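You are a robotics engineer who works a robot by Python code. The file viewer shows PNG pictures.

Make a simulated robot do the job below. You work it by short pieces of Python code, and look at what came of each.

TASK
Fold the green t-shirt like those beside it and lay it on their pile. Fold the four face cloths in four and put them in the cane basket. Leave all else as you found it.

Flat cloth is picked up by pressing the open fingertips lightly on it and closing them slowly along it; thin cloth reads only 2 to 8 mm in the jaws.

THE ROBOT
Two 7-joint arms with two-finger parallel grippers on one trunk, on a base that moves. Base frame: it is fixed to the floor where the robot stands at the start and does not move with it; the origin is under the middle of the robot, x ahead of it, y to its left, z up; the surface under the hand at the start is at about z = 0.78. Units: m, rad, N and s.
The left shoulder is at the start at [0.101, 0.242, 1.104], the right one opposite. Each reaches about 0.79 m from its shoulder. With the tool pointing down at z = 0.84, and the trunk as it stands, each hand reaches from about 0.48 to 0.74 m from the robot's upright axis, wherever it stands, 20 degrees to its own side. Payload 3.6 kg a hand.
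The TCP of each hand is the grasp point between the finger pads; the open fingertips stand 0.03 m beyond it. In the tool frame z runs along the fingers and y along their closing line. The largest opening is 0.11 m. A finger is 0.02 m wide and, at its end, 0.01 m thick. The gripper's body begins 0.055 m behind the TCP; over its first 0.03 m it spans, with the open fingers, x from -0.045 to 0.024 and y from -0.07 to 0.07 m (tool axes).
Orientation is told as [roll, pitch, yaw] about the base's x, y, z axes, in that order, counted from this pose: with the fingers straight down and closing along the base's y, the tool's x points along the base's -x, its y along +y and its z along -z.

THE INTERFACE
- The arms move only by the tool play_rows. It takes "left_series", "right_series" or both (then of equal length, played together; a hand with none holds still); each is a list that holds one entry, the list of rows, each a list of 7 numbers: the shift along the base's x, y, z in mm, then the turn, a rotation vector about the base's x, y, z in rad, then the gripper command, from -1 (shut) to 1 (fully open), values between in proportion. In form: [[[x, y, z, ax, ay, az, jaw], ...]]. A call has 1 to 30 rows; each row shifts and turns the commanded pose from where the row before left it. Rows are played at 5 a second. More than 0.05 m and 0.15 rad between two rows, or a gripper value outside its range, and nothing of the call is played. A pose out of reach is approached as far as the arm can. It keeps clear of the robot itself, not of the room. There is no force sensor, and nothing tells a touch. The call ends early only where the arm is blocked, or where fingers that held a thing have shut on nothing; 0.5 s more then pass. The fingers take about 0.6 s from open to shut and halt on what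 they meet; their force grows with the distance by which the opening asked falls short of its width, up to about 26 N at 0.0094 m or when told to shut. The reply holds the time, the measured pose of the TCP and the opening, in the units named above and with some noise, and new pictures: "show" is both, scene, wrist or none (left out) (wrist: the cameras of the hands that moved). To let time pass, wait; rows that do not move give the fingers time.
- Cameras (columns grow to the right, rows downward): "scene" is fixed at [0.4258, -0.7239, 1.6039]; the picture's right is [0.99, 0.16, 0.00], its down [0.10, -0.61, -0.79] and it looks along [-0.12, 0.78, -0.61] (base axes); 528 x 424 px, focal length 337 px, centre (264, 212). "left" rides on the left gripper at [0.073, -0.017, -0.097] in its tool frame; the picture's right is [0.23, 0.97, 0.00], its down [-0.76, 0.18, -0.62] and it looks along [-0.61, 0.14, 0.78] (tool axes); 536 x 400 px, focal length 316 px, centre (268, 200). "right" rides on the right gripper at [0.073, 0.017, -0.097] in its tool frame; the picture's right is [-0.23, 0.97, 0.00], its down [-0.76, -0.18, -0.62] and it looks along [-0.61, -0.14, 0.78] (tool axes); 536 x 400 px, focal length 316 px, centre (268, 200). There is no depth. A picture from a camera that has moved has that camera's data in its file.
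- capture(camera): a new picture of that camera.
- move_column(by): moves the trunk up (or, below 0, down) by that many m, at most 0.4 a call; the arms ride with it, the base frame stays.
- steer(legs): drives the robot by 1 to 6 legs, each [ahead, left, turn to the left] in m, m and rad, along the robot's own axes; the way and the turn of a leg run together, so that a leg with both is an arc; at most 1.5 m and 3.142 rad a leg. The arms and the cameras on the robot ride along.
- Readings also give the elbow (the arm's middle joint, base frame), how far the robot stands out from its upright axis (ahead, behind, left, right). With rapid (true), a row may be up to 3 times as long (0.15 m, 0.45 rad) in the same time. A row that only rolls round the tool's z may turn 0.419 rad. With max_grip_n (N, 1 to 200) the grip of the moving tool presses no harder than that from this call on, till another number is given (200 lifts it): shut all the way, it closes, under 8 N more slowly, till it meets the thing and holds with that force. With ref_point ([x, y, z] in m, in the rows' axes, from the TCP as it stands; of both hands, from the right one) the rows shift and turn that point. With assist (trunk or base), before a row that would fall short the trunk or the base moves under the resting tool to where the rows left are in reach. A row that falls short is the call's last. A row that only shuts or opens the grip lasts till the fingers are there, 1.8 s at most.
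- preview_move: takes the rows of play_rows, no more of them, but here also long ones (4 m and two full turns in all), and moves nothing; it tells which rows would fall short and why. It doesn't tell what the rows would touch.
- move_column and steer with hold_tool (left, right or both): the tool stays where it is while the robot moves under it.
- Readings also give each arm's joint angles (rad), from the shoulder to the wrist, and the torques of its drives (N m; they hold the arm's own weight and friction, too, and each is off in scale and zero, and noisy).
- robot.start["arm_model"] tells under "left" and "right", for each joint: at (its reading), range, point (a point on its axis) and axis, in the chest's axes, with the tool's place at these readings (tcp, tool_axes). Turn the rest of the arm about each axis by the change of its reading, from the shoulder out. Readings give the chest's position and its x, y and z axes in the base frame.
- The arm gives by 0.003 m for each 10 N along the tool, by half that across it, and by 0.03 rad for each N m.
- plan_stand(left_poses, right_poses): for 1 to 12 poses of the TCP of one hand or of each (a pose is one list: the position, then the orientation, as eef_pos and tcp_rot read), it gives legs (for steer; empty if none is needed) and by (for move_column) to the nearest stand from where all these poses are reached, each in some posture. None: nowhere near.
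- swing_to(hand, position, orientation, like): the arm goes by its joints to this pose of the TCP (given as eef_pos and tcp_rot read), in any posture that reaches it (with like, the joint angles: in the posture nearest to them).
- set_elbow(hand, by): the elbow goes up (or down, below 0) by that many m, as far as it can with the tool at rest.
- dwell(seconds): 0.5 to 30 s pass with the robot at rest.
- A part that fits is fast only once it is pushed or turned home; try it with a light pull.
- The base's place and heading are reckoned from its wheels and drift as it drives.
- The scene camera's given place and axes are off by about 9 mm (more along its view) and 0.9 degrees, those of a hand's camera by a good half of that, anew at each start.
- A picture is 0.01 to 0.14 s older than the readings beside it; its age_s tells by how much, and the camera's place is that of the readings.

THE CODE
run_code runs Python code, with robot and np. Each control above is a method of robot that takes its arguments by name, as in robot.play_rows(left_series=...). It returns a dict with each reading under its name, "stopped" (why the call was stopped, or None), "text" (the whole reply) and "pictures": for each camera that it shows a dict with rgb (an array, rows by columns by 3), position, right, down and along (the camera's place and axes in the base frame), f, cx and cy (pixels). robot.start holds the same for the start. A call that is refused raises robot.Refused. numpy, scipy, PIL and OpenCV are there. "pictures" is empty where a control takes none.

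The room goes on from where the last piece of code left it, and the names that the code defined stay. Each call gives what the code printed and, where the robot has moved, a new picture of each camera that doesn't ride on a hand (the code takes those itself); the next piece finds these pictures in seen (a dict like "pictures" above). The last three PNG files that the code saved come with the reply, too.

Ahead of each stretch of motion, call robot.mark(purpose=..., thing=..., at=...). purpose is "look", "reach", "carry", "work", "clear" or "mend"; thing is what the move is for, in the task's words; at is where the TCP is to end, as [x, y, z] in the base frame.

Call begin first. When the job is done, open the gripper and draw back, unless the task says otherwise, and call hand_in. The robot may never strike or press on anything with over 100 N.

Request:
begin()

```text
The code runs in /workdir/runs/start0.
clock: 0.0
left_eef_pos: [0.4071, -0.0572, 0.919]
left_tcp_rot: [0.007, -0.002, 0.004]
left_opening: 0.11
left_joint angles: [1.857, 0.058, -1.609, 1.759, 2.21, -1.859, 2.293]
left_joint torques: [13.92, 0.85, 6.38, 0.18, -0.35, 0.05, 0.07]
left_elbow: [0.4141, 0.2308, 1.1209]
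right_eef_pos: [0.3116, -0.4425, 0.8931]
right_tcp_rot: [-0.002, 0.0, 0.003]
right_opening: 0.11
right_joint angles: [0.236, 2.302, -0.621, 2.332, 2.077, -0.806, 0.581]
right_joint torques: [5.28, 10.05, 4.04, -1.86, 0.08, -0.04, -0.01]
right_elbow: [0.1231, -0.4849, 1.3]
trunk travel left (down, up): [-0.221, 0.542]
robot x, y, heading: [-0.0042, -0.0019, -0.005]
stands out: [0.48, 0.27, 0.3, 0.56]
chest position: [0.0821, -0.0003, 1.1082]
chest axes: [[0.9738, 0.0, -0.2272], [0.0, 1.0, 0.0002], [0.2272, -0.0002, 0.9738]]
at 0 s; pictures: scene
```

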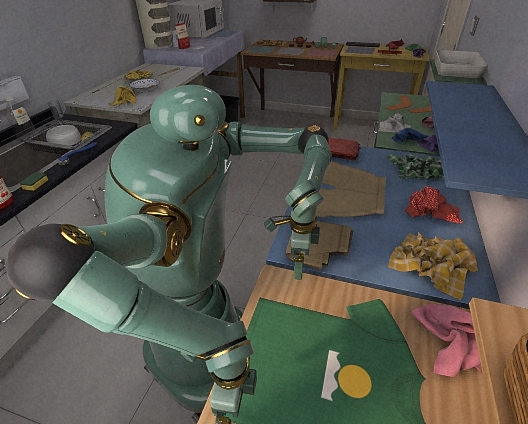

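```python
from PIL import Image
import json
print(robot.start.keys())
def save(p,name,s=2):
    im=Image.fromarray(np.asarray(p['rgb']).astype(np.uint8))
    im=im.resize((im.width*s,im.height*s),Image.LANCZOS); im.save(name)
P={}
for c in ['scene','left','right']:
    r=robot.capture(camera=c)
    p=r['pictures'][c]; P[c]=p
    print(c,{k:v for k,v in p.items() if k!='rgb'})
    save(p,c+'.png')
print(robot.start['arm_model'])
```

```text
dict_keys(['stopped', 'text', 'clock', 'left_eef_pos', 'left_tcp_rot', 'left_opening', 'left_joint angles', 'left_joint torques', 'left_elbow', 'right_eef_pos', 'right_tcp_rot', 'right_opening', 'right_joint angles', 'right_joint torques', 'right_elbow', 'trunk travel left (down, up)', 'robot x, y, heading', 'stands out', 'chest position', 'chest axes', 'pictures', 'arm_model'])
scene {'position': array([ 0.4258, -0.7239,  1.6039]), 'right': array([0.9875, 0.1575, 0.    ]), 'down': array([ 0.0968, -0.6072, -0.7887]), 'along': array([-0.1242,  0.7788, -0.6148]), 'f': 336.7, 'cx': 264.0, 'cy': 212.0, 'age_s': 0.106}
left {'position': array([ 0.3338, -0.0751,  1.0163]), 'right': array([-0.2319,  0.9727,  0.0079]), 'down': array([0.7597, 0.176 , 0.626 ]), 'along': array([ 0.6076,  0.1511, -0.7798]), 'f': 315.8, 'cx': 268.0, 'cy': 200.0, 'age_s': 0.039}
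right {'position': array([ 0.2384, -0.4255,  0.9912]), 'right': array([ 2.231e-01,  9.748e-01, -5.000e-04]), 'down': array([ 0.7622, -0.1741,  0.6235]), 'along': array([ 0.6076, -0.1394, -0.7819]), 'f': 315.8, 'cx': 268.0, 'cy': 200.0, 'age_s': 0.03}
{'left': {'at': [1.85686, 0.05812, -1.6085, 1.75894, 2.20941, -1.8593, 2.29319], 'range': [[-1.15192, 2.96706], [-0.40143, 2.56563], [-2.56563, 2.56563], [0.03491, 2.51327], [-2.86234, 2.86234], [-2.86234, 2.86234], [-3.00197, 3.00197]], 'point': [[0.0194, 0.1739, 0.0001], [0.0194, 0.242, 0.0001], [0.109, 0.2474, 0.0265], [0.3201, 0.231, 0.0876], [0.3374, 0.1359, 0.0889], [0.315, -0.0582, 0.0749], [0.3277, -0.0578, 0.0213]], 'axis': [[0.0, -1.0, 0.0002], [-0.2826, 0.0002, 0.9592], [-0.9576, -0.0581, -0.2822], [0.2804, 0.0373, -0.9592], [0.114, 0.9909, 0.0719], [-0.7503, 0.5664, 0.3409], [-0.2297, -0.007, 0.9732]], 'slides': [False, False, False, False, False, False, False], 'tcp': [0.3587, -0.0568, -0.1101], 'tool_axes': [[-0.9733, -0.0042, -0.2297], [-0.0057, 1.0, 0.0058], [0.2297, 0.007, -0.9732]]}, 'right': {'at': [0.23614, 2.30122, -0.62081, 2.33176, 2.07747, -0.80564, 0.58154], 'range': [[-1.15192, 2.96706], [-0.40143, 2.56563], [-2.56563, 2.56563], [0.03491, 2.51327], [-2.86234, 2.86234], [-2.86234, 2.86234], [-3.00197, 3.00197]], 'point': [[0.0194, -0.1734, 0.0002], [0.0194, -0.2415, 0.0002], [0.0047, -0.3112, 0.0609], [-0.0035, -0.4851, 0.1959], [0.0807, -0.4872, 0.1484], [0.2284, -0.4417, 0.0281], [0.2409, -0.4418, -0.0254]], 'axis': [[0.0, -1.0, 0.0002], [-0.9721, 0.0, -0.2345], [-0.1565, -0.7447, 0.6488], [0.4234, 0.5429, 0.7253], [0.7542, 0.2324, -0.6142], [0.5794, -0.7229, -0.3765], [0.2281, -0.002, -0.9736]], 'slides': [False, False, False, False, False, False, False], 'tcp': [0.2717, -0.4421, -0.1569], 'tool_axes':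 [[-0.9736, -0.0036, -0.2281], [-0.0031, 1.0, -0.0028], [0.2281, -0.002, -0.9736]]}}
at 0 s; pictures: scene.png, left.png, right.png
```

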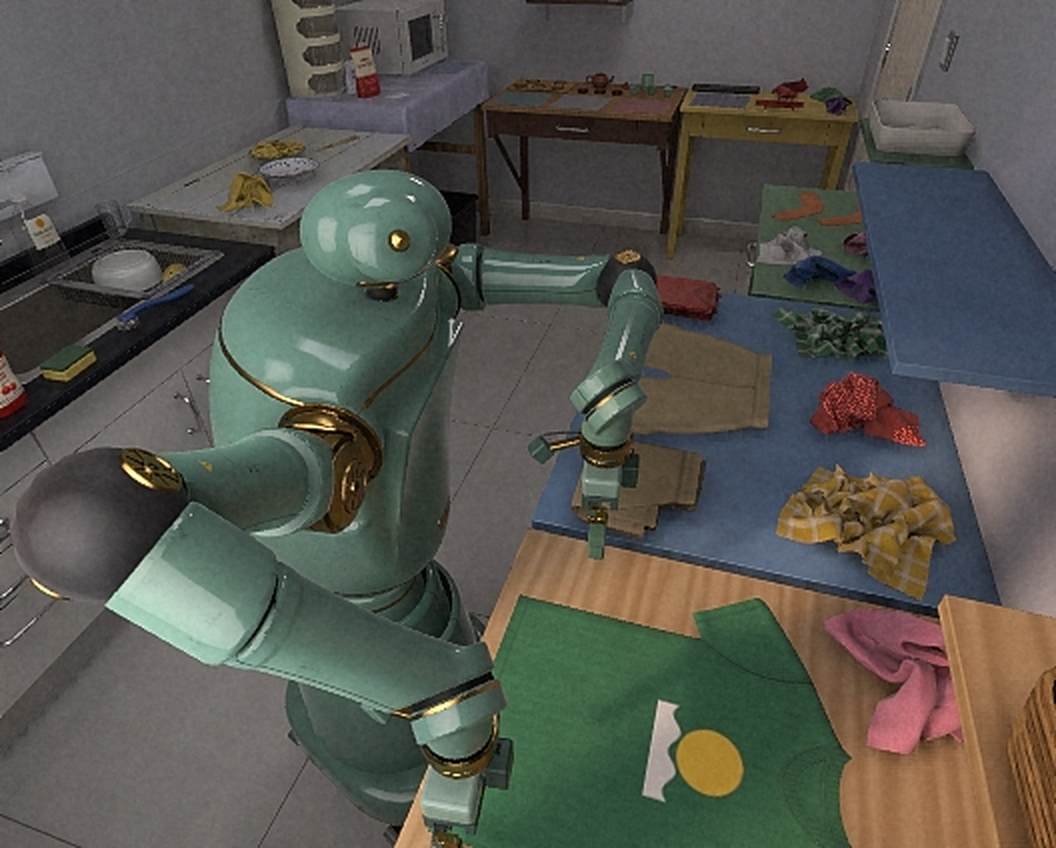

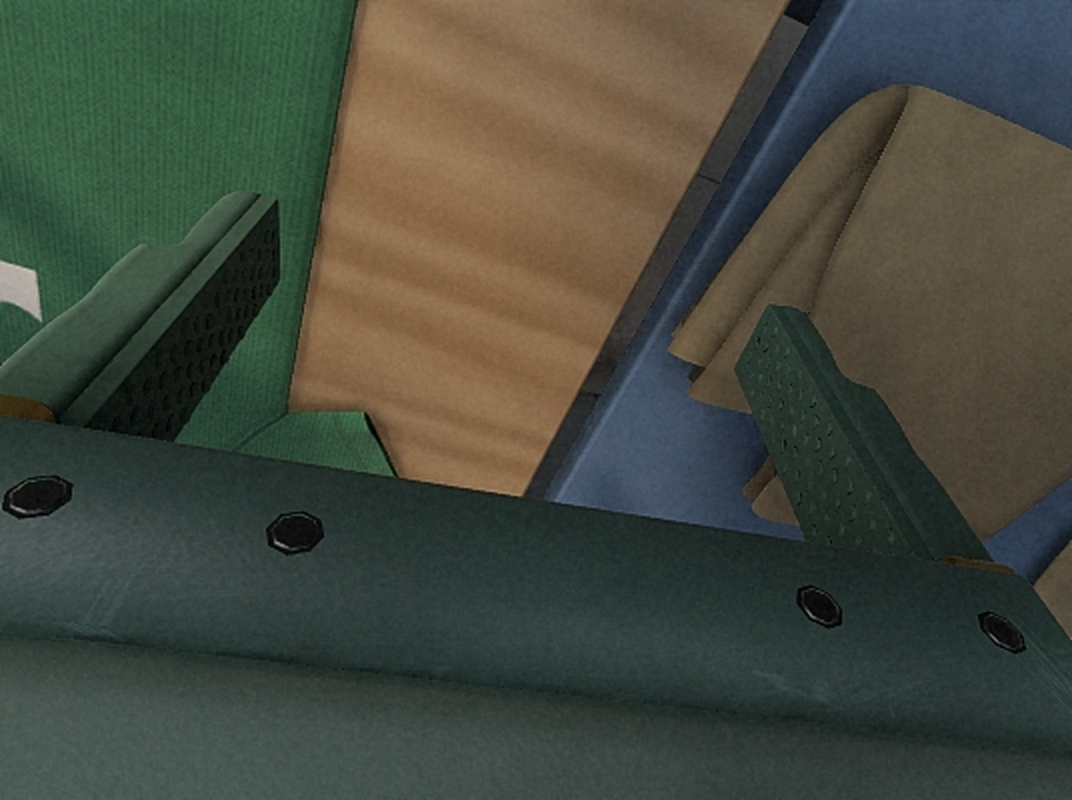

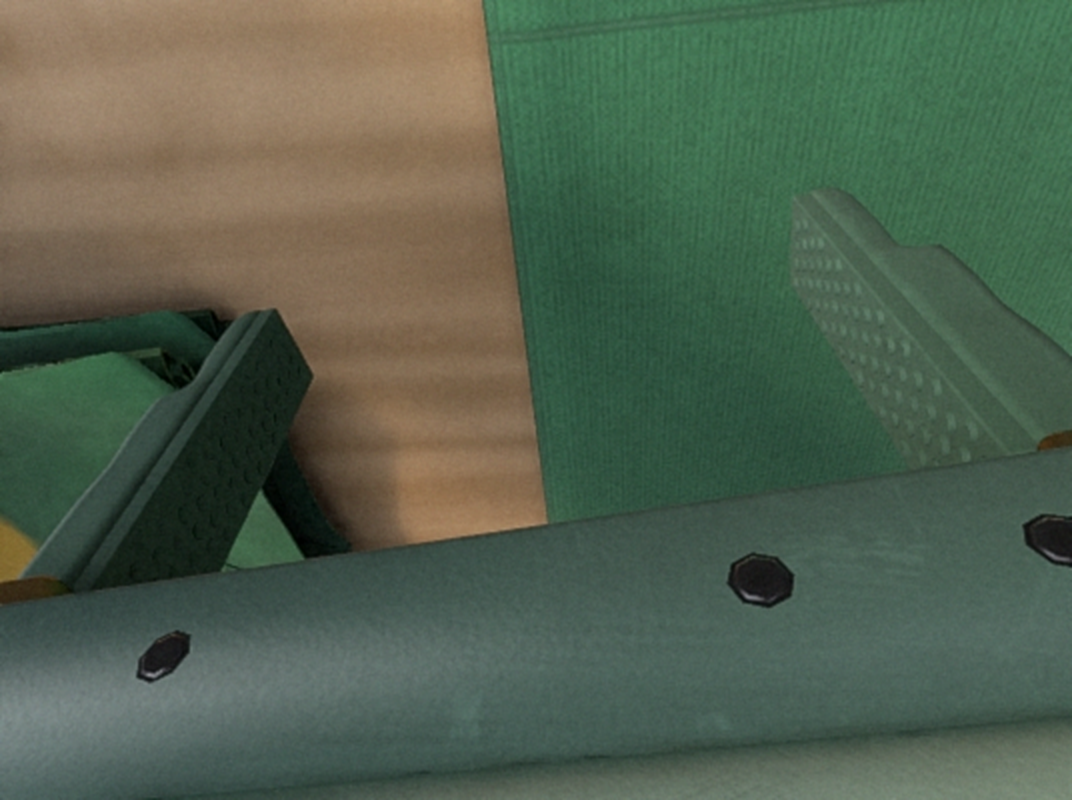

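```python
import cv2
from PIL import ImageDraw
def ray(p,u,v):
    d=np.array(p['along'])+np.array(p['right'])*(u-p['cx'])/p['f']+np.array(p['down'])*(v-p['cy'])/p['f']
    return d
def bp(p,u,v,z=0.78):
    d=ray(p,u,v); o=np.array(p['position']); t=(z-o[2])/d[2]; return o+t*d
def proj(p,X):
    X=np.asarray(X,float)-np.array(p['position'])
    z=X@np.array(p['along'])
    return np.stack([p['cx']+p['f']*(X@np.array(p['right']))/z,p['cy']+p['f']*(X@np.array(p['down']))/z],-1),z
def top(p,xr,yr,z=0.78,res=0.001,name=None,grid=0.1):
    # image: up=+x, left=+y
    xs=np.arange(xr[1],xr[0],-res); ys=np.arange(yr[1],yr[0],-res)
    X,Y=np.meshgrid(xs,ys,indexing='ij')
    uv,zz=proj(p,np.stack([X,Y,np.full_like(X,z)],-1))
    uv[zz<=0.01]=-100
    im=cv2.remap(np.asarray(p['rgb']).astype(np.uint8),uv[...,0].astype(np.float32),uv[...,1].astype(np.float32),cv2.INTER_CUBIC)
    if name:
        drawgrid(im,xr,yr,res,name,grid)
    return im
def drawgrid(im,xr,yr,res,name,grid=0.1):
    I=Image.fromarray(im); d=ImageDraw.Draw(I,'RGBA')
    for x in np.arange(np.ceil(xr[0]/grid)*grid,xr[1],grid):
        r=(xr[1]-x)/res; d.line([(0,r),(I.width,r)],fill=(255,255,255,70)); d.text((2,r-11),'%.2f'%x,fill=(255,255,0,255))
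    for y in np.arange(np.ceil(yr[0]/grid)*grid,yr[1],grid):
        c=(yr[1]-y)/res; d.line([(c,0),(c,I.height)],fill=(255,255,255,70)); d.text((c+2,2),'%.2f'%y,fill=(255,255,0,255))
    I.save(name)
top(P['scene'],(0.1,1.3),(-0.7,1.0),res=0.0015,name='top.png')
im=Image.fromarray(P['scene']['rgb']).crop((264,130,528,424)).resize((264*4,294*4),Image.LANCZOS); im.save('crop.png')
top(P['right'],(0.1,0.7),(-0.8,-0.2),res=0.001,name='top2.png')
```

```text
at 0 s; pictures: top.png, crop.png, top2.png
```

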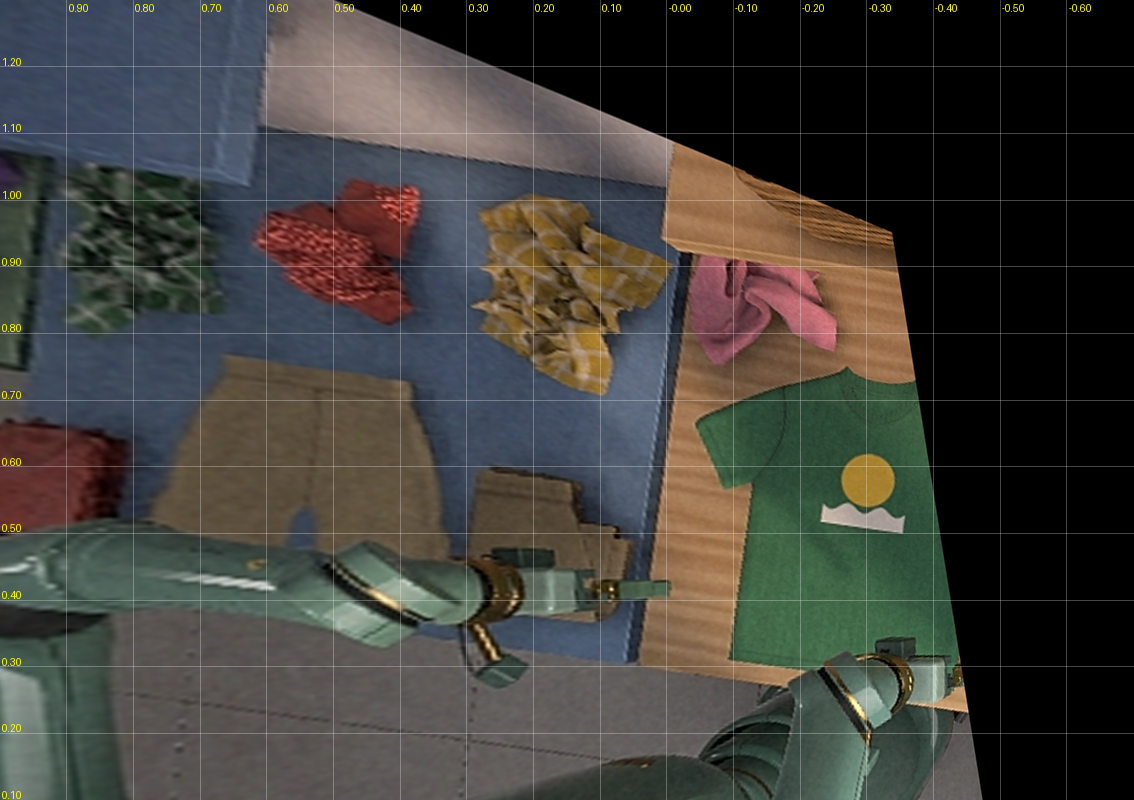

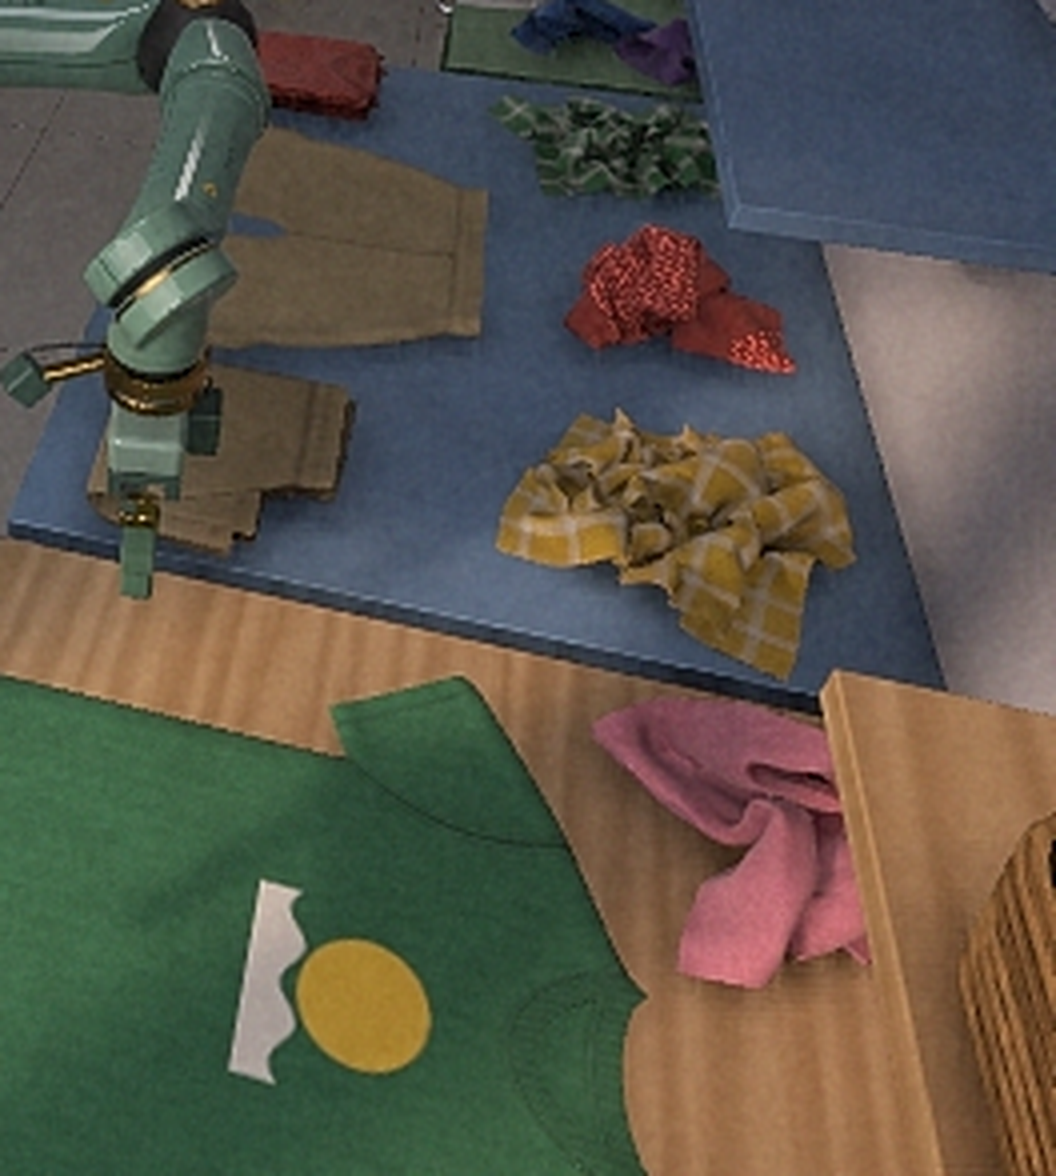

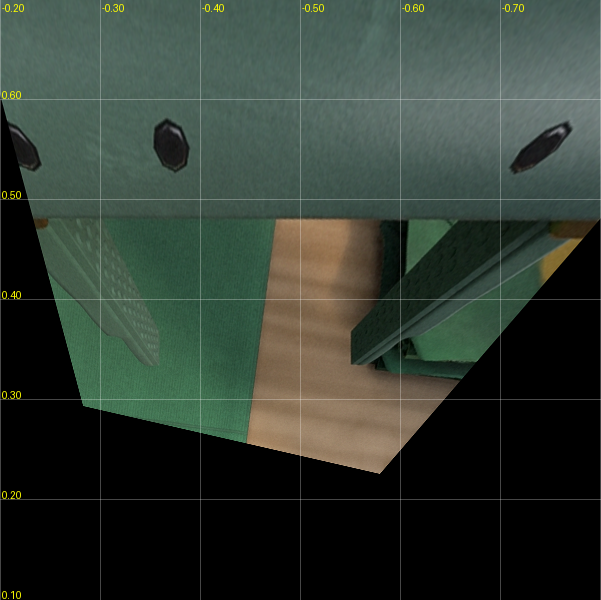

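```python
from scipy.spatial.transform import Rotation as Rot, Slerp
from scipy.interpolate import CubicSpline, PchipInterpolator
R0=np.diag([-1.,1,-1])
def rpy(r=0,p=0,y=0): return Rot.from_euler('xyz',[r,p,y])   # rotation counted from down pose
S={'last':robot.start}
CMD={h:dict(p=np.array(robot.start[h+'_eef_pos'],float),R=rpy(*robot.start[h+'_tcp_rot']),j=1.0) for h in ['left','right']}
def sync(r,hands=('left','right')):
    for h in hands:
        CMD[h]['p']=np.array(r[h+'_eef_pos'],float); CMD[h]['R']=rpy(*r[h+'_tcp_rot'])
def jaw(w): return float(np.clip(w/0.11*2-1,-1,1))
def rep(r):
    S['last']=r
    print('t=%.1f'%r['clock'],'stopped:',r['stopped'])
    for h in ['left','right']:
        print(' ',h,np.round(r[h+'_eef_pos'],4),np.round(r[h+'_tcp_rot'],3),'open',r[h+'_opening'],'cmd-meas',np.round((CMD[h]['p']-np.array(r[h+'_eef_pos']))*1000,1),'elbow',r[h+'_elbow'])
    print('  base',r['robot x, y, heading'],'chest',r['chest position'])
def torows(h,poses,start=None):
    c=start or CMD[h]; p=c['p']; R=c['R']; rows=[]
    for (q,Q,j) in poses:
        rows.append([*map(float,(np.array(q)-p)*1000),*map(float,(Q*R.inv()).as_rotvec()),float(j)]); p=np.array(q,float); R=Q
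    return rows
def line(h,p,R=None,j=None,n=None,v=0.035,w=0.11,start=None,ease=True):
    c=start or CMD[h]
    if isinstance(c,tuple): c=dict(p=np.array(c[0],float),R=c[1],j=c[2])
    p=np.array(p,float); R=c['R'] if R is None else R; j=c['j'] if j is None else j
    rv=(R*c['R'].inv()).as_rotvec()
    if n is None: n=int(max(2,np.ceil(max(np.linalg.norm(p-c['p'])/v,np.linalg.norm(rv)/w))))
    out=[]
    for i in range(1,n+1):
        s=i/n
        if ease: s=0.5*s+0.5*(3*s*s-2*s**3)
        out.append((c['p']+(p-c['p'])*s,Rot.from_rotvec(rv*s)*c['R'],c['j']+(j-c['j'])*s))
    return out
def path(h,wps,n=None,v=0.035,w=0.11,start=None,ease=0.5):
    # smooth path through waypoints (p,R,j)
    c=start or CMD[h]
    if isinstance(c,tuple): c=dict(p=np.array(c[0],float),R=c[1],j=c[2])
    ps=[c['p']];Rs=[c['R']];js=[c['j']]
    for wp in wps:
        ps.append(np.array(wp[0],float)); Rs.append(wp[1] if len(wp)>1 and wp[1] is not None else Rs[-1]); js.append(wp[2] if len(wp)>2 and wp[2] is not None else js[-1])
    ts=[0]
    for i in range(1,len(ps)):
        ts.append(ts[-1]+max(np.linalg.norm(ps[i]-ps[i-1])/v,(Rs[i]*Rs[i-1].inv()).magnitude()/w,0.3))
    ts=np.array(ts); f=PchipInterpolator(ts,np.array(ps)); sl=Slerp(ts,Rot.concatenate(Rs))
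    if n is None: n=int(max(2,np.ceil(ts[-1])))
    out=[]
    for i in range(1,n+1):
        s=i/n; s=(1-ease)*s+ease*(3*s*s-2*s**3); t=min(s*ts[-1],ts[-1])
        out.append((f(t),sl(t),float(np.interp(t,ts,js))))
    return out
def pad(a,n): return a+[a[-1]]*(n-len(a))
def prev(L=None,R=None):
    kw={}
    n=max(len(L or []),len(R or []))
    def thin(a):
        a=pad(a,n)
        if n>30: a=[a[int(i)] for i in np.linspace(0,n-1,30)]
        return a
    if L: kw['left_series']=[torows('left',thin(L))]
    if R: kw['right_series']=[torows('right',thin(R))]
    r=robot.preview_move(**kw); print(r['text'].split('clock')[0][:1500]); return r
def play(L=None,R=None,quiet=False,**kw):
    n=max(len(L or []),len(R or []))
    if L: L=pad(L,n)
    if R: R=pad(R,n)
    for h,a in (('left',L),('right',R)):
        if a:
            rows=np.array(torows(h,a))
            lim=3 if kw.get('rapid') else 1
            assert np.linalg.norm(rows[:,:3],axis=1).max()<50*lim and np.linalg.norm(rows[:,3:6],axis=1).max()<0.15*lim,(h,np.linalg.norm(rows[:,:3],axis=1).max(),np.linalg.norm(rows[:,3:6],axis=1).max())
    for k in range(0,n,30):
        a=dict(kw)
        if L: a['left_series']=[torows('left',L[k:k+30])]
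        if R: a['right_series']=[torows('right',R[k:k+30])]
        r=robot.play_rows(**a)
        for h,b in (('left',L),('right',R)):
            if b:
                e=b[k:k+30][-1]; CMD[h]=dict(p=np.array(e[0],float),R=e[1],j=e[2])
        if r['stopped']:
            print(r['text'][:600]); rep(r); sync(r,[h for h,b in (('left',L),('right',R)) if b]); return r
    if not quiet: rep(r)
    S['last']=r
    return r
PICS=[]
def cap(c,name=None,flip=True,s=2):
    p=robot.capture(camera=c)['pictures'][c]; PICS.append(p); p['id']=len(PICS)-1
    if name:
        im=Image.fromarray(np.asarray(p['rgb']).astype(np.uint8))
        im=im.resize((im.width*s,im.height*s),Image.LANCZOS)
        if flip and c!='scene': im=im.rotate(180)
        im.save(name)
    print('pic',p['id'],c,np.round(p['position'],3))
    return p
def bpf(p,U,V,z=0.78,s=2):
    # pixel in the flipped, 2x picture
    H,W=p['rgb'].shape[:2]
    return bp(p,W-(U+0.5)/s-0.5+0.0,H-(V+0.5)/s-0.5,z)
a=line('right',[0.30,-0.58,1.25],rpy(0,-0.15,-0.35))
r=prev(R=a)
print(r['text'])
```

```text
right hand would fall short: row 9, 10, 11 (row 9: joint 5 at its end (1 is at the shoulder); short by 0.034 m and 0.035 rad; another posture of the arm reaches the last pose; with assist the robot looks for a place from which the rows are in reach)
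right hand would fall short: row 9, 10, 11 (row 9: joint 5 at its end (1 is at the shoulder); short by 0.034 m and 0.035 rad; another posture of the arm reaches the last pose; with assist the robot looks for a place from which the rows are in reach)
at 0 s; pictures: scene
```

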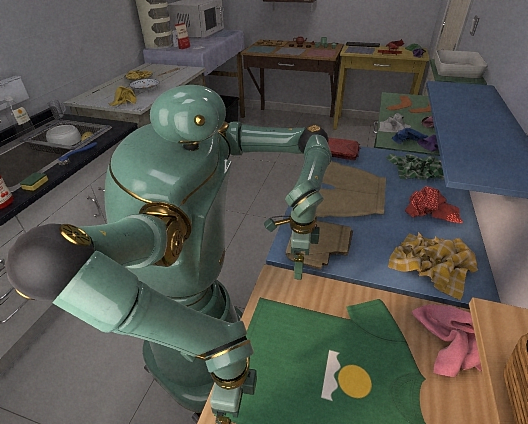

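```python
for pos,o in [([0.33,-0.55,1.25],(0,-0.3,-0.35)),([0.36,-0.55,1.22],(0,-0.25,-0.3)),([0.33,-0.55,1.18],(0,-0.2,-0.3)),([0.38,-0.58,1.25],(0,-0.2,-0.3)),([0.33,-0.55,1.25],(0,-0.3,0.0)),([0.33,-0.55,1.25],(-0.3,-0.3,0.0))]:
    print(pos,o); r=prev(R=line('right',pos,rpy(*o)))
```

```text
[0.33, -0.55, 1.25] (0, -0.3, -0.35)
right hand would fall short: row 11 (row 11: joint 5 at its end (1 is at the shoulder); short by 0.017 m and 0.017 rad; another posture of the arm reaches the last pose; with assist the robot looks for a place from which the rows are in reach)
[0.36, -0.55, 1.22] (0, -0.25, -0.3)
every row is in reach
[0.33, -0.55, 1.18] (0, -0.2, -0.3)
every row is in reach
[0.38, -0.58, 1.25] (0, -0.2, -0.3)
right hand would fall short: row 11, 12 (row 11: joint 5 at its end (1 is at the shoulder); short by 0.025 m and 0.017 rad; another posture of the arm reaches the last pose; with assist the robot looks for a place from which the rows are in reach)
[0.33, -0.55, 1.25] (0, -0.3, 0.0)
right hand would fall short: row 9, 10, 11 (row 9: joint 5 at its end (1 is at the shoulder); short by 0.006 m and 0.0 rad; another posture of the arm reaches the last pose; with assist the robot looks for a place from which the rows are in reach)
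[0.33, -0.55, 1.25] (-0.3, -0.3, 0.0)
every row is in reach
at 0 s; pictures: scene
```

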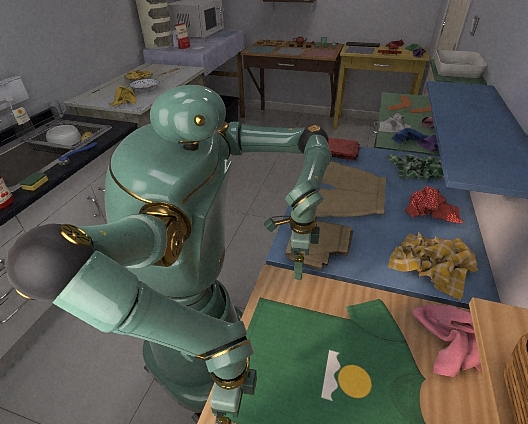

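```python
a=line('right',[0.33,-0.55,1.22],rpy(-0.2,-0.2,-0.15))
r=prev(R=a)
if 'every row' in r['text']:
    robot.mark(purpose='look',thing='pile of t-shirts, face cloths and cane basket',at=[0.33,-0.55,1.22])
    play(R=a)
    p=cap('right','r.png')
    top(p,(0.1,1.3),(-1.8,0.0),res=0.0016,name='top.png')
```

```text
every row is in reach
t=2.5 stopped: None
  left [ 0.4071 -0.0571  0.9187] [ 0.007 -0.002  0.004] open 0.11 cmd-meas [ 0.  -0.1  0.3] elbow [0.4141, 0.2308, 1.1209]
  right [ 0.33   -0.5499  1.2198] [-0.195 -0.201 -0.148] open 0.11 cmd-meas [ 0.  -0.1  0.2] elbow [0.0288, -0.4732, 1.3019]
  base [-0.0042, -0.0019, -0.005] chest [0.082, -0.0004, 1.108]
pic 0 right [ 0.246 -0.501  1.296]
at 2 s; pictures: scene, r.png, top.png
```

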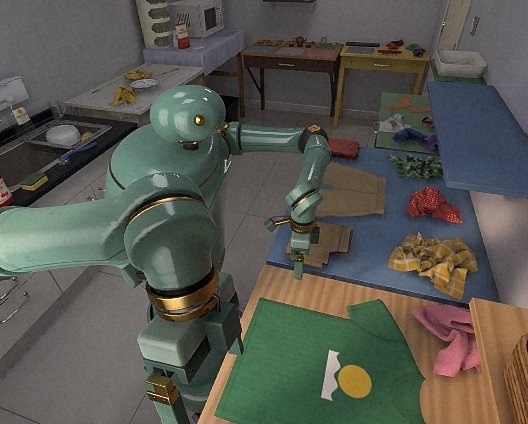

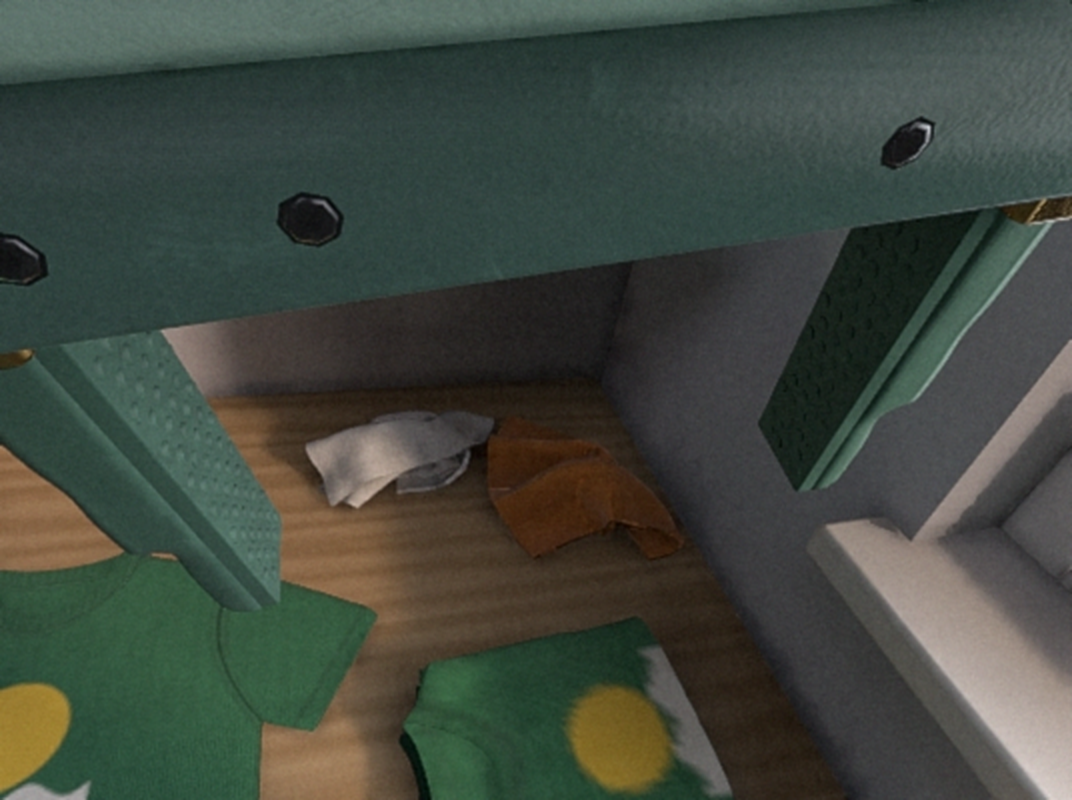

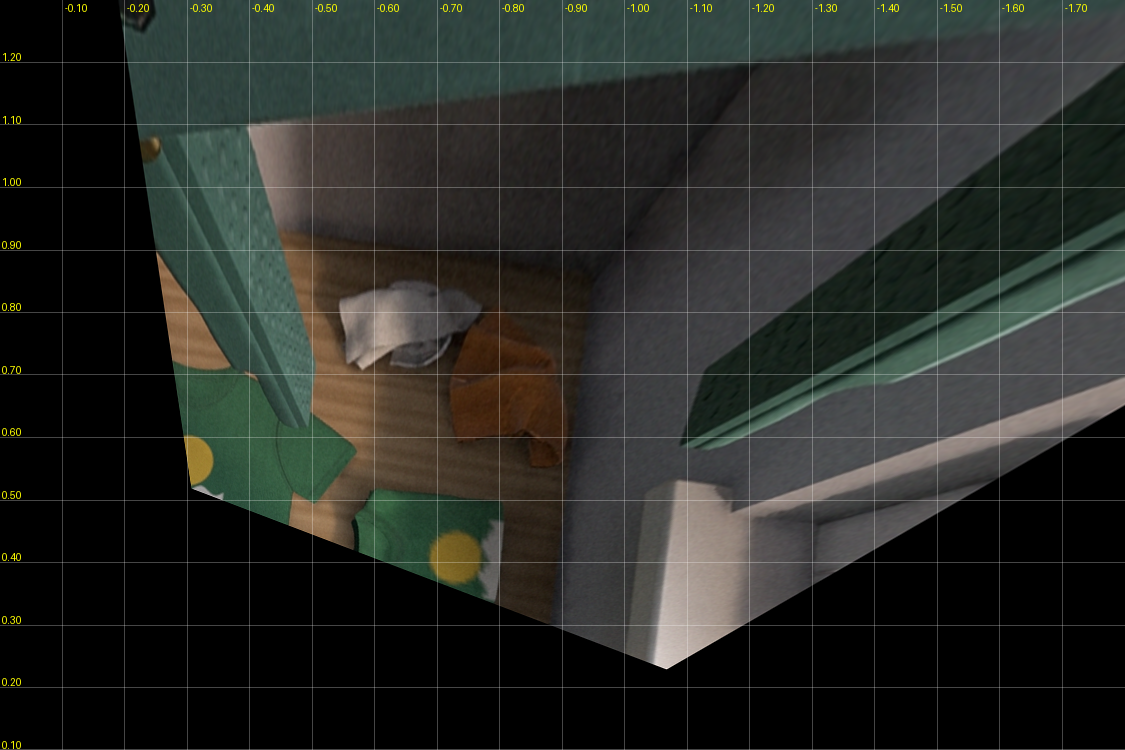

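```python
acc=[]
for i in range(12):
    acc.append(robot.capture(camera='scene')['pictures']['scene']['rgb'].astype(float))
avg=np.mean(acc,0)
sc=dict(P['scene']); sc['rgb']=avg.astype(np.uint8)
def crop(p,box,s,name,gain=1.0,flip=False):
    a=np.clip(np.asarray(p['rgb']).astype(float)*gain,0,255).astype(np.uint8)
    im=Image.fromarray(a).crop(box); im=im.resize((im.width*s,im.height*s),Image.BICUBIC)
    if flip: im=im.rotate(180)
    im.save(name)
crop(sc,(230,0,440,90),6,'c1.png',1.5)
crop(sc,(360,30,528,190),6,'c2.png',1.4)
crop(sc,(0,0,250,220),5,'c3.png',1.3)
```

```text
at 2 s; pictures: c1.png, c2.png, c3.png
```

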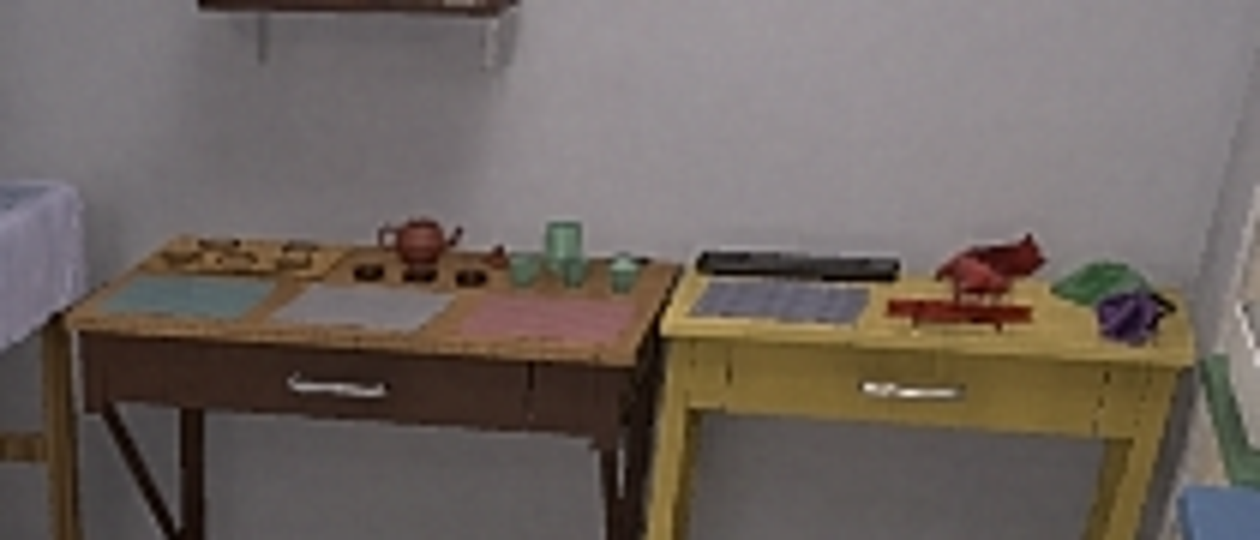

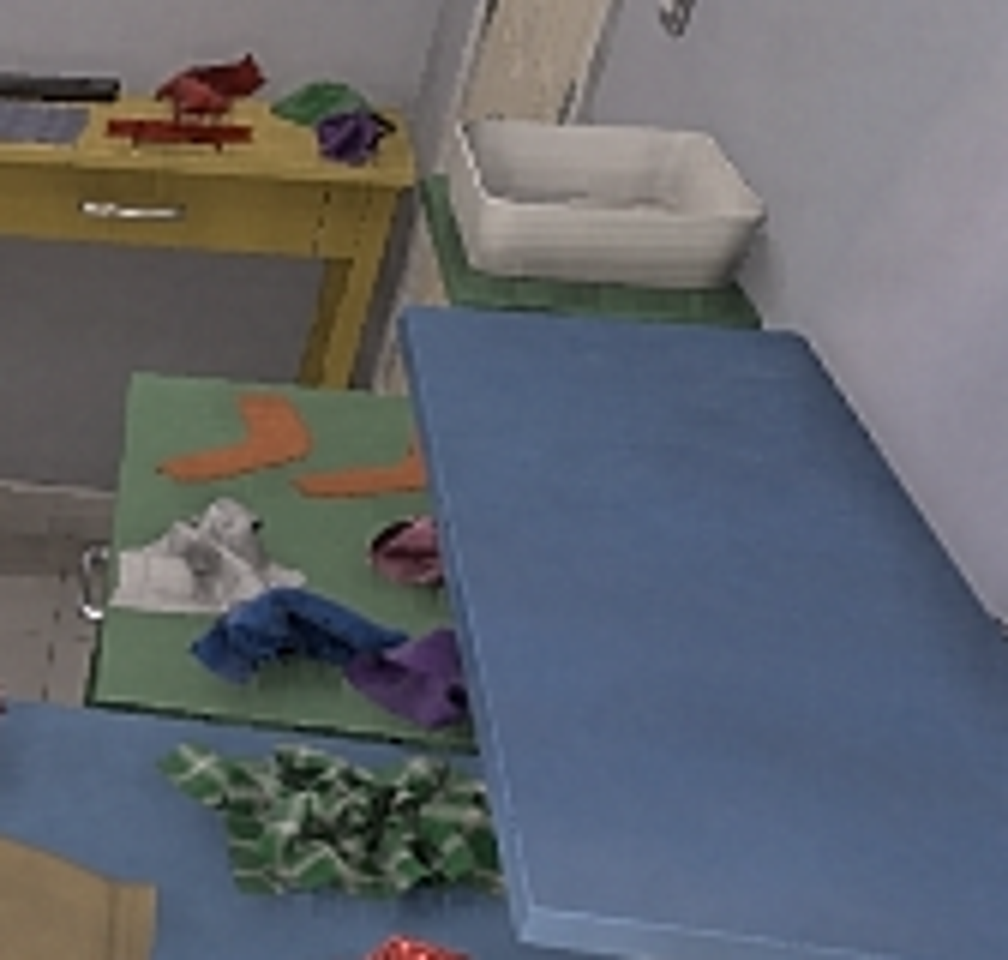

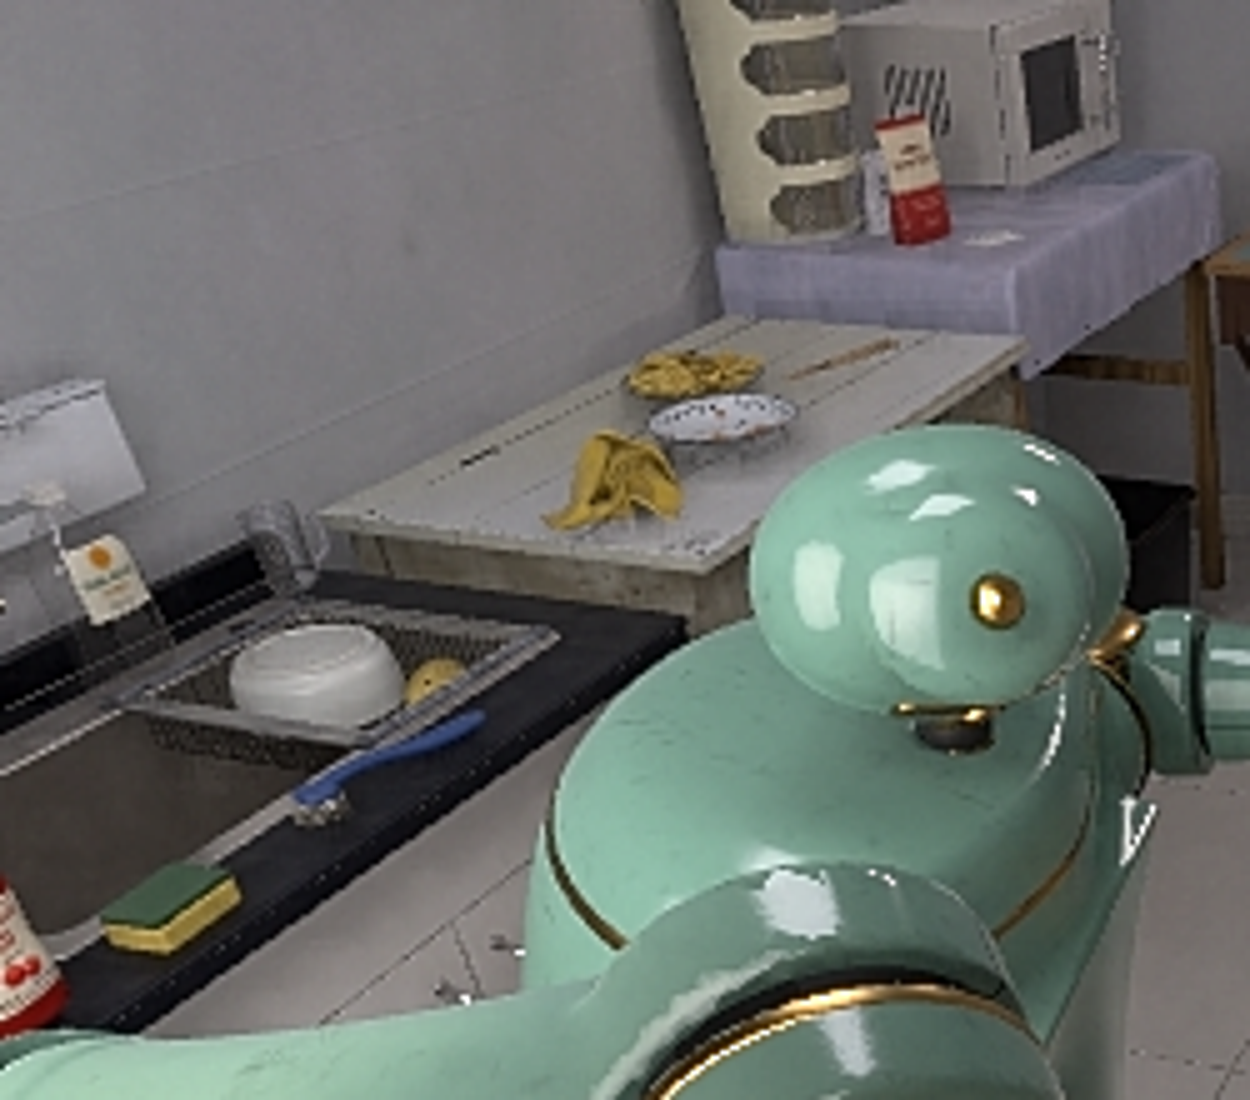

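```python
for pos,o in [([0.36,-0.50,1.44],(0,-0.8,0.0)),([0.36,-0.50,1.44],(-0.1,-0.8,0.1))]:
    a=line('right',pos,rpy(*o)); r=prev(R=a)
    if 'every row' in r['text']:
        robot.mark(purpose='look',thing='cane basket on the shelf',at=pos)
        play(R=a)
        p=cap('right','r.png'); break
```

```text
right hand would fall short: row 3, 4, 6 (row 3: joint 5 at its end (1 is at the shoulder); short by 0.009 m and 0.017 rad; another posture of the arm reaches the last pose; with assist the robot looks for a place from which the rows are in reach)
every row is in reach
t=5.1 stopped: None
  left [ 0.4072 -0.057   0.9189] [ 0.007 -0.002  0.004] open 0.11 cmd-meas [-0.1 -0.2  0.1] elbow [0.4141, 0.2308, 1.1209]
  right [ 0.3602 -0.4997  1.4408] [-0.099 -0.799  0.099] open 0.11 cmd-meas [-0.2 -0.3 -0.8] elbow [0.0852, -0.468, 1.3199]
  base [-0.0042, -0.0019, -0.005] chest [0.0821, -0.0004, 1.108]
pic 1 right [ 0.239 -0.485  1.456]
at 5 s; pictures: scene, r.png
```

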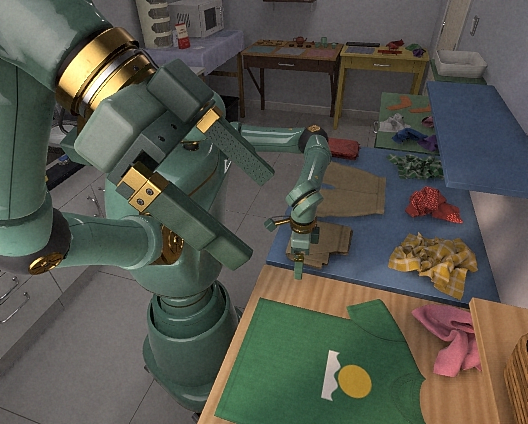

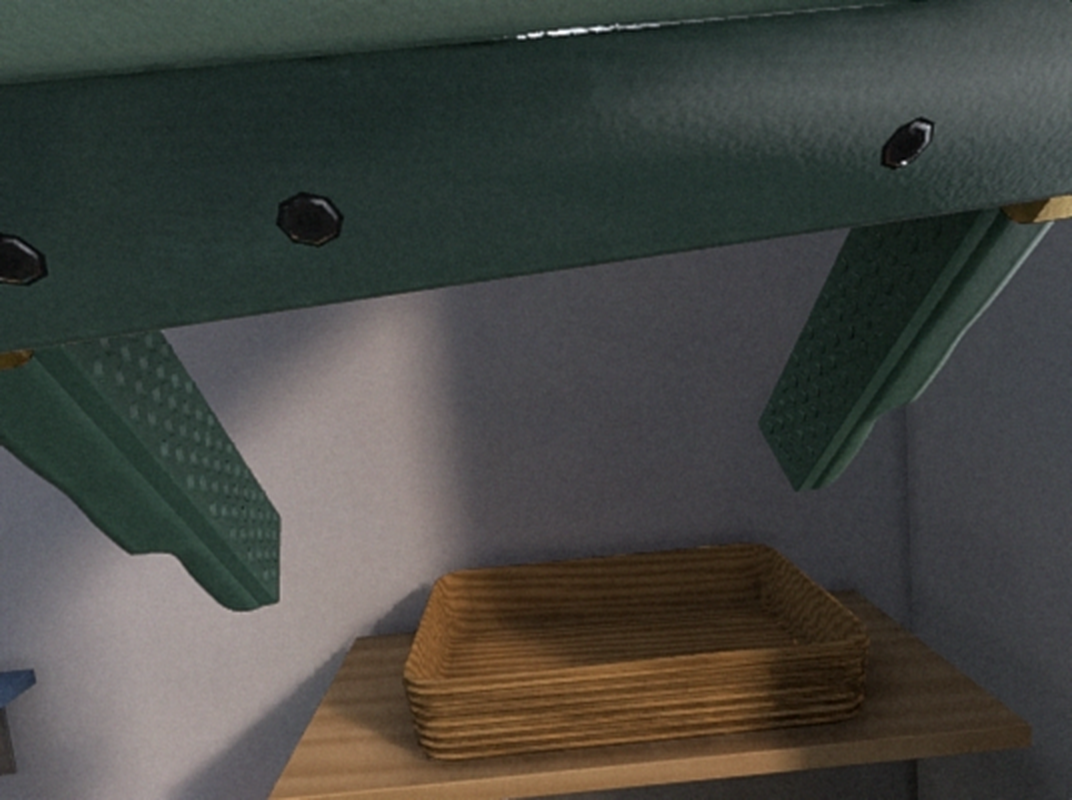

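```python
import time
def unflip(p,U,V,s=2):
    H,W=p['rgb'].shape[:2]; return W-1-((U+0.5)/s-0.5),H-1-((V+0.5)/s-0.5)
def tri(obs):
    A=np.zeros((3,3));b=np.zeros(3)
    for p,u,v in obs:
        d=ray(p,u,v); d/=np.linalg.norm(d); M=np.eye(3)-np.outer(d,d); A+=M; b+=M@np.array(p['position'])
    X=np.linalg.solve(A,b)
    return X,[np.round(proj(p,X)[0]-[u,v],1) for p,u,v in obs]
p1=PICS[1]
print('shelf FL',tri([(sc,470,298),(p1,*unflip(p1,270,800))]))
for nm,(U,V) in dict(BL=(358,638),BR=(852,592),FR=(1031,724),FL=(270,800),bFL=(428,758),bFR=(858,715)).items():
    print(nm,[np.round(bpf(p1,U,V,z),3) for z in (1.12,1.16,1.20)])
p0=PICS[0]
print('wall corner',bpf(p0,600,378),'back',bpf(p0,215,398),'side',bpf(p0,850,798))
acc=[robot.capture(camera='scene')['pictures']['scene']['rgb'].astype(float) for i in range(10)]
sc=dict(P['scene']); sc['rgb']=np.mean(acc,0).astype(np.uint8)
top(sc,(0.15,1.0),(-0.65,0.1),res=0.0008,name='top.png',grid=0.05)
top(sc,(-0.8,1.5),(2.2,3.8),res=0.002,name='top2.png',grid=0.2)
top(p0,(0.2,0.95),(-0.95,-0.2),z=0.78,res=0.0008,name='top3.png',grid=0.05)
```

```text
shelf FL (array([ 0.7188411 , -0.30678926,  1.125213  ]), [array([-0.8,  2.2]), array([1.8, 2. ])])
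BL [array([ 0.984, -0.337,  1.12 ]), array([ 0.895, -0.355,  1.16 ]), array([ 0.806, -0.372,  1.2  ])]
BR [array([ 0.907, -0.919,  1.12 ]), array([ 0.827, -0.867,  1.16 ]), array([ 0.748, -0.816,  1.2  ])]
FR [array([ 0.652, -0.897,  1.12 ]), array([ 0.602, -0.848,  1.16 ]), array([ 0.553, -0.798,  1.2  ])]
FL [array([ 0.721, -0.308,  1.12 ]), array([ 0.663, -0.329,  1.16 ]), array([ 0.606, -0.35 ,  1.2  ])]
bFL [array([ 0.738, -0.429,  1.12 ]), array([ 0.679, -0.436,  1.16 ]), array([ 0.619, -0.442,  1.2  ])]
bFR [array([ 0.697, -0.782,  1.12 ]), array([ 0.642, -0.747,  1.16 ]), array([ 0.588, -0.712,  1.2  ])]
wall corner [ 0.8579333  -0.95458615  0.78      ] back [ 0.92981166 -0.45423052  0.78      ] side [ 0.30112101 -0.8809948   0.78      ]
at 5 s; pictures: top.png, top2.png, top3.png
```

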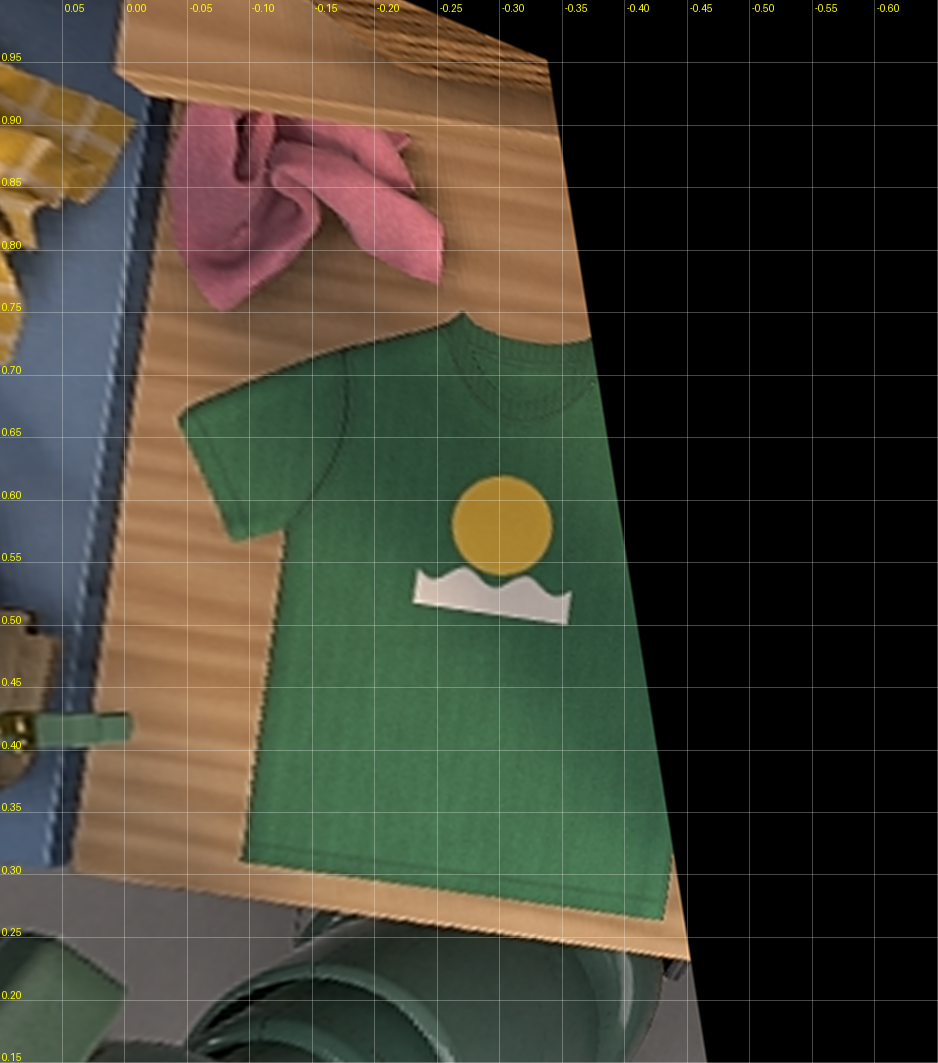

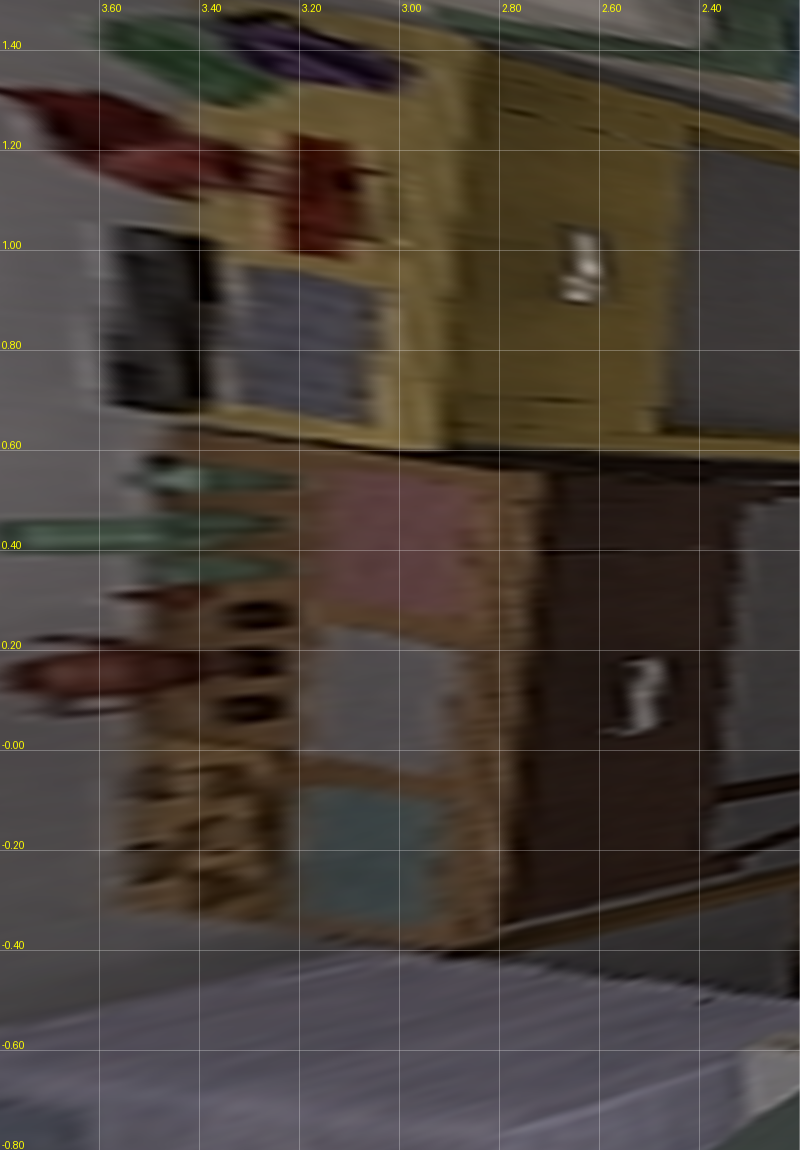

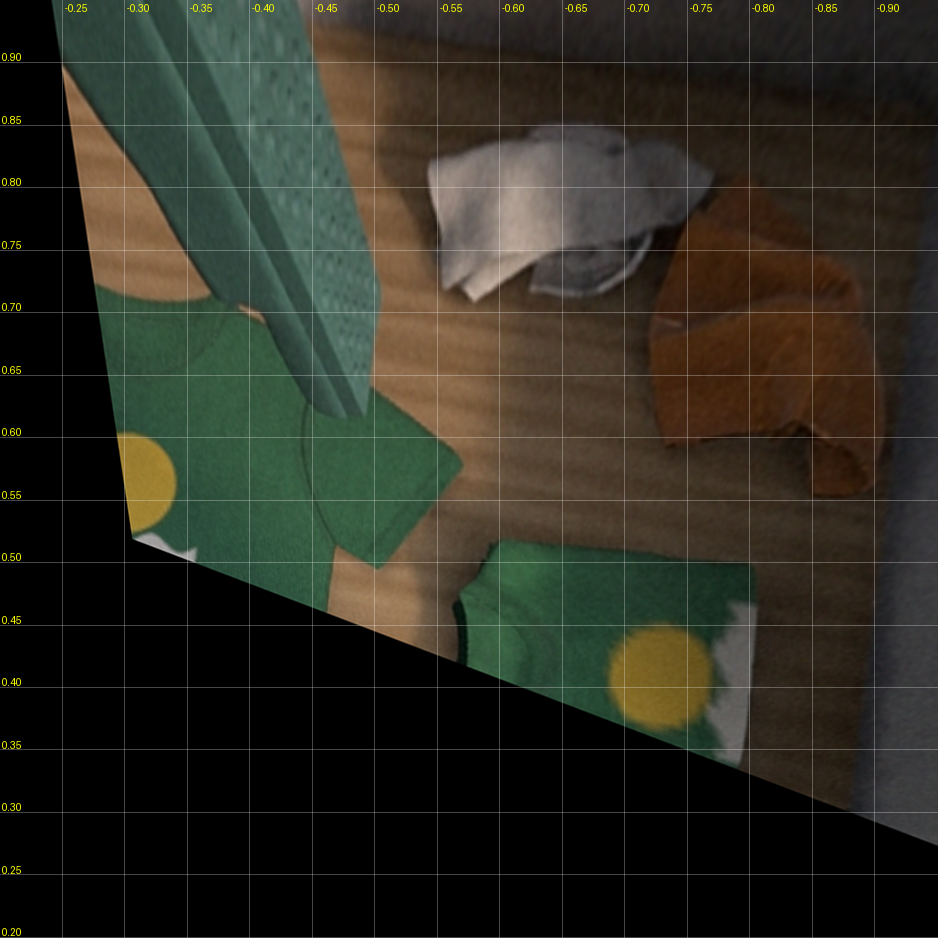

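```python
crop(P['left'],(90,150,230,260),8,'c1.png',1.6)
crop(P['right'],(0,130,200,300),6,'c2.png',2.0)
crop(PICS[0],(150,0,400,150),5,'c3.png',1.8,flip=True)
```

```text
at 5 s; pictures: c1.png, c2.png, c3.png
```

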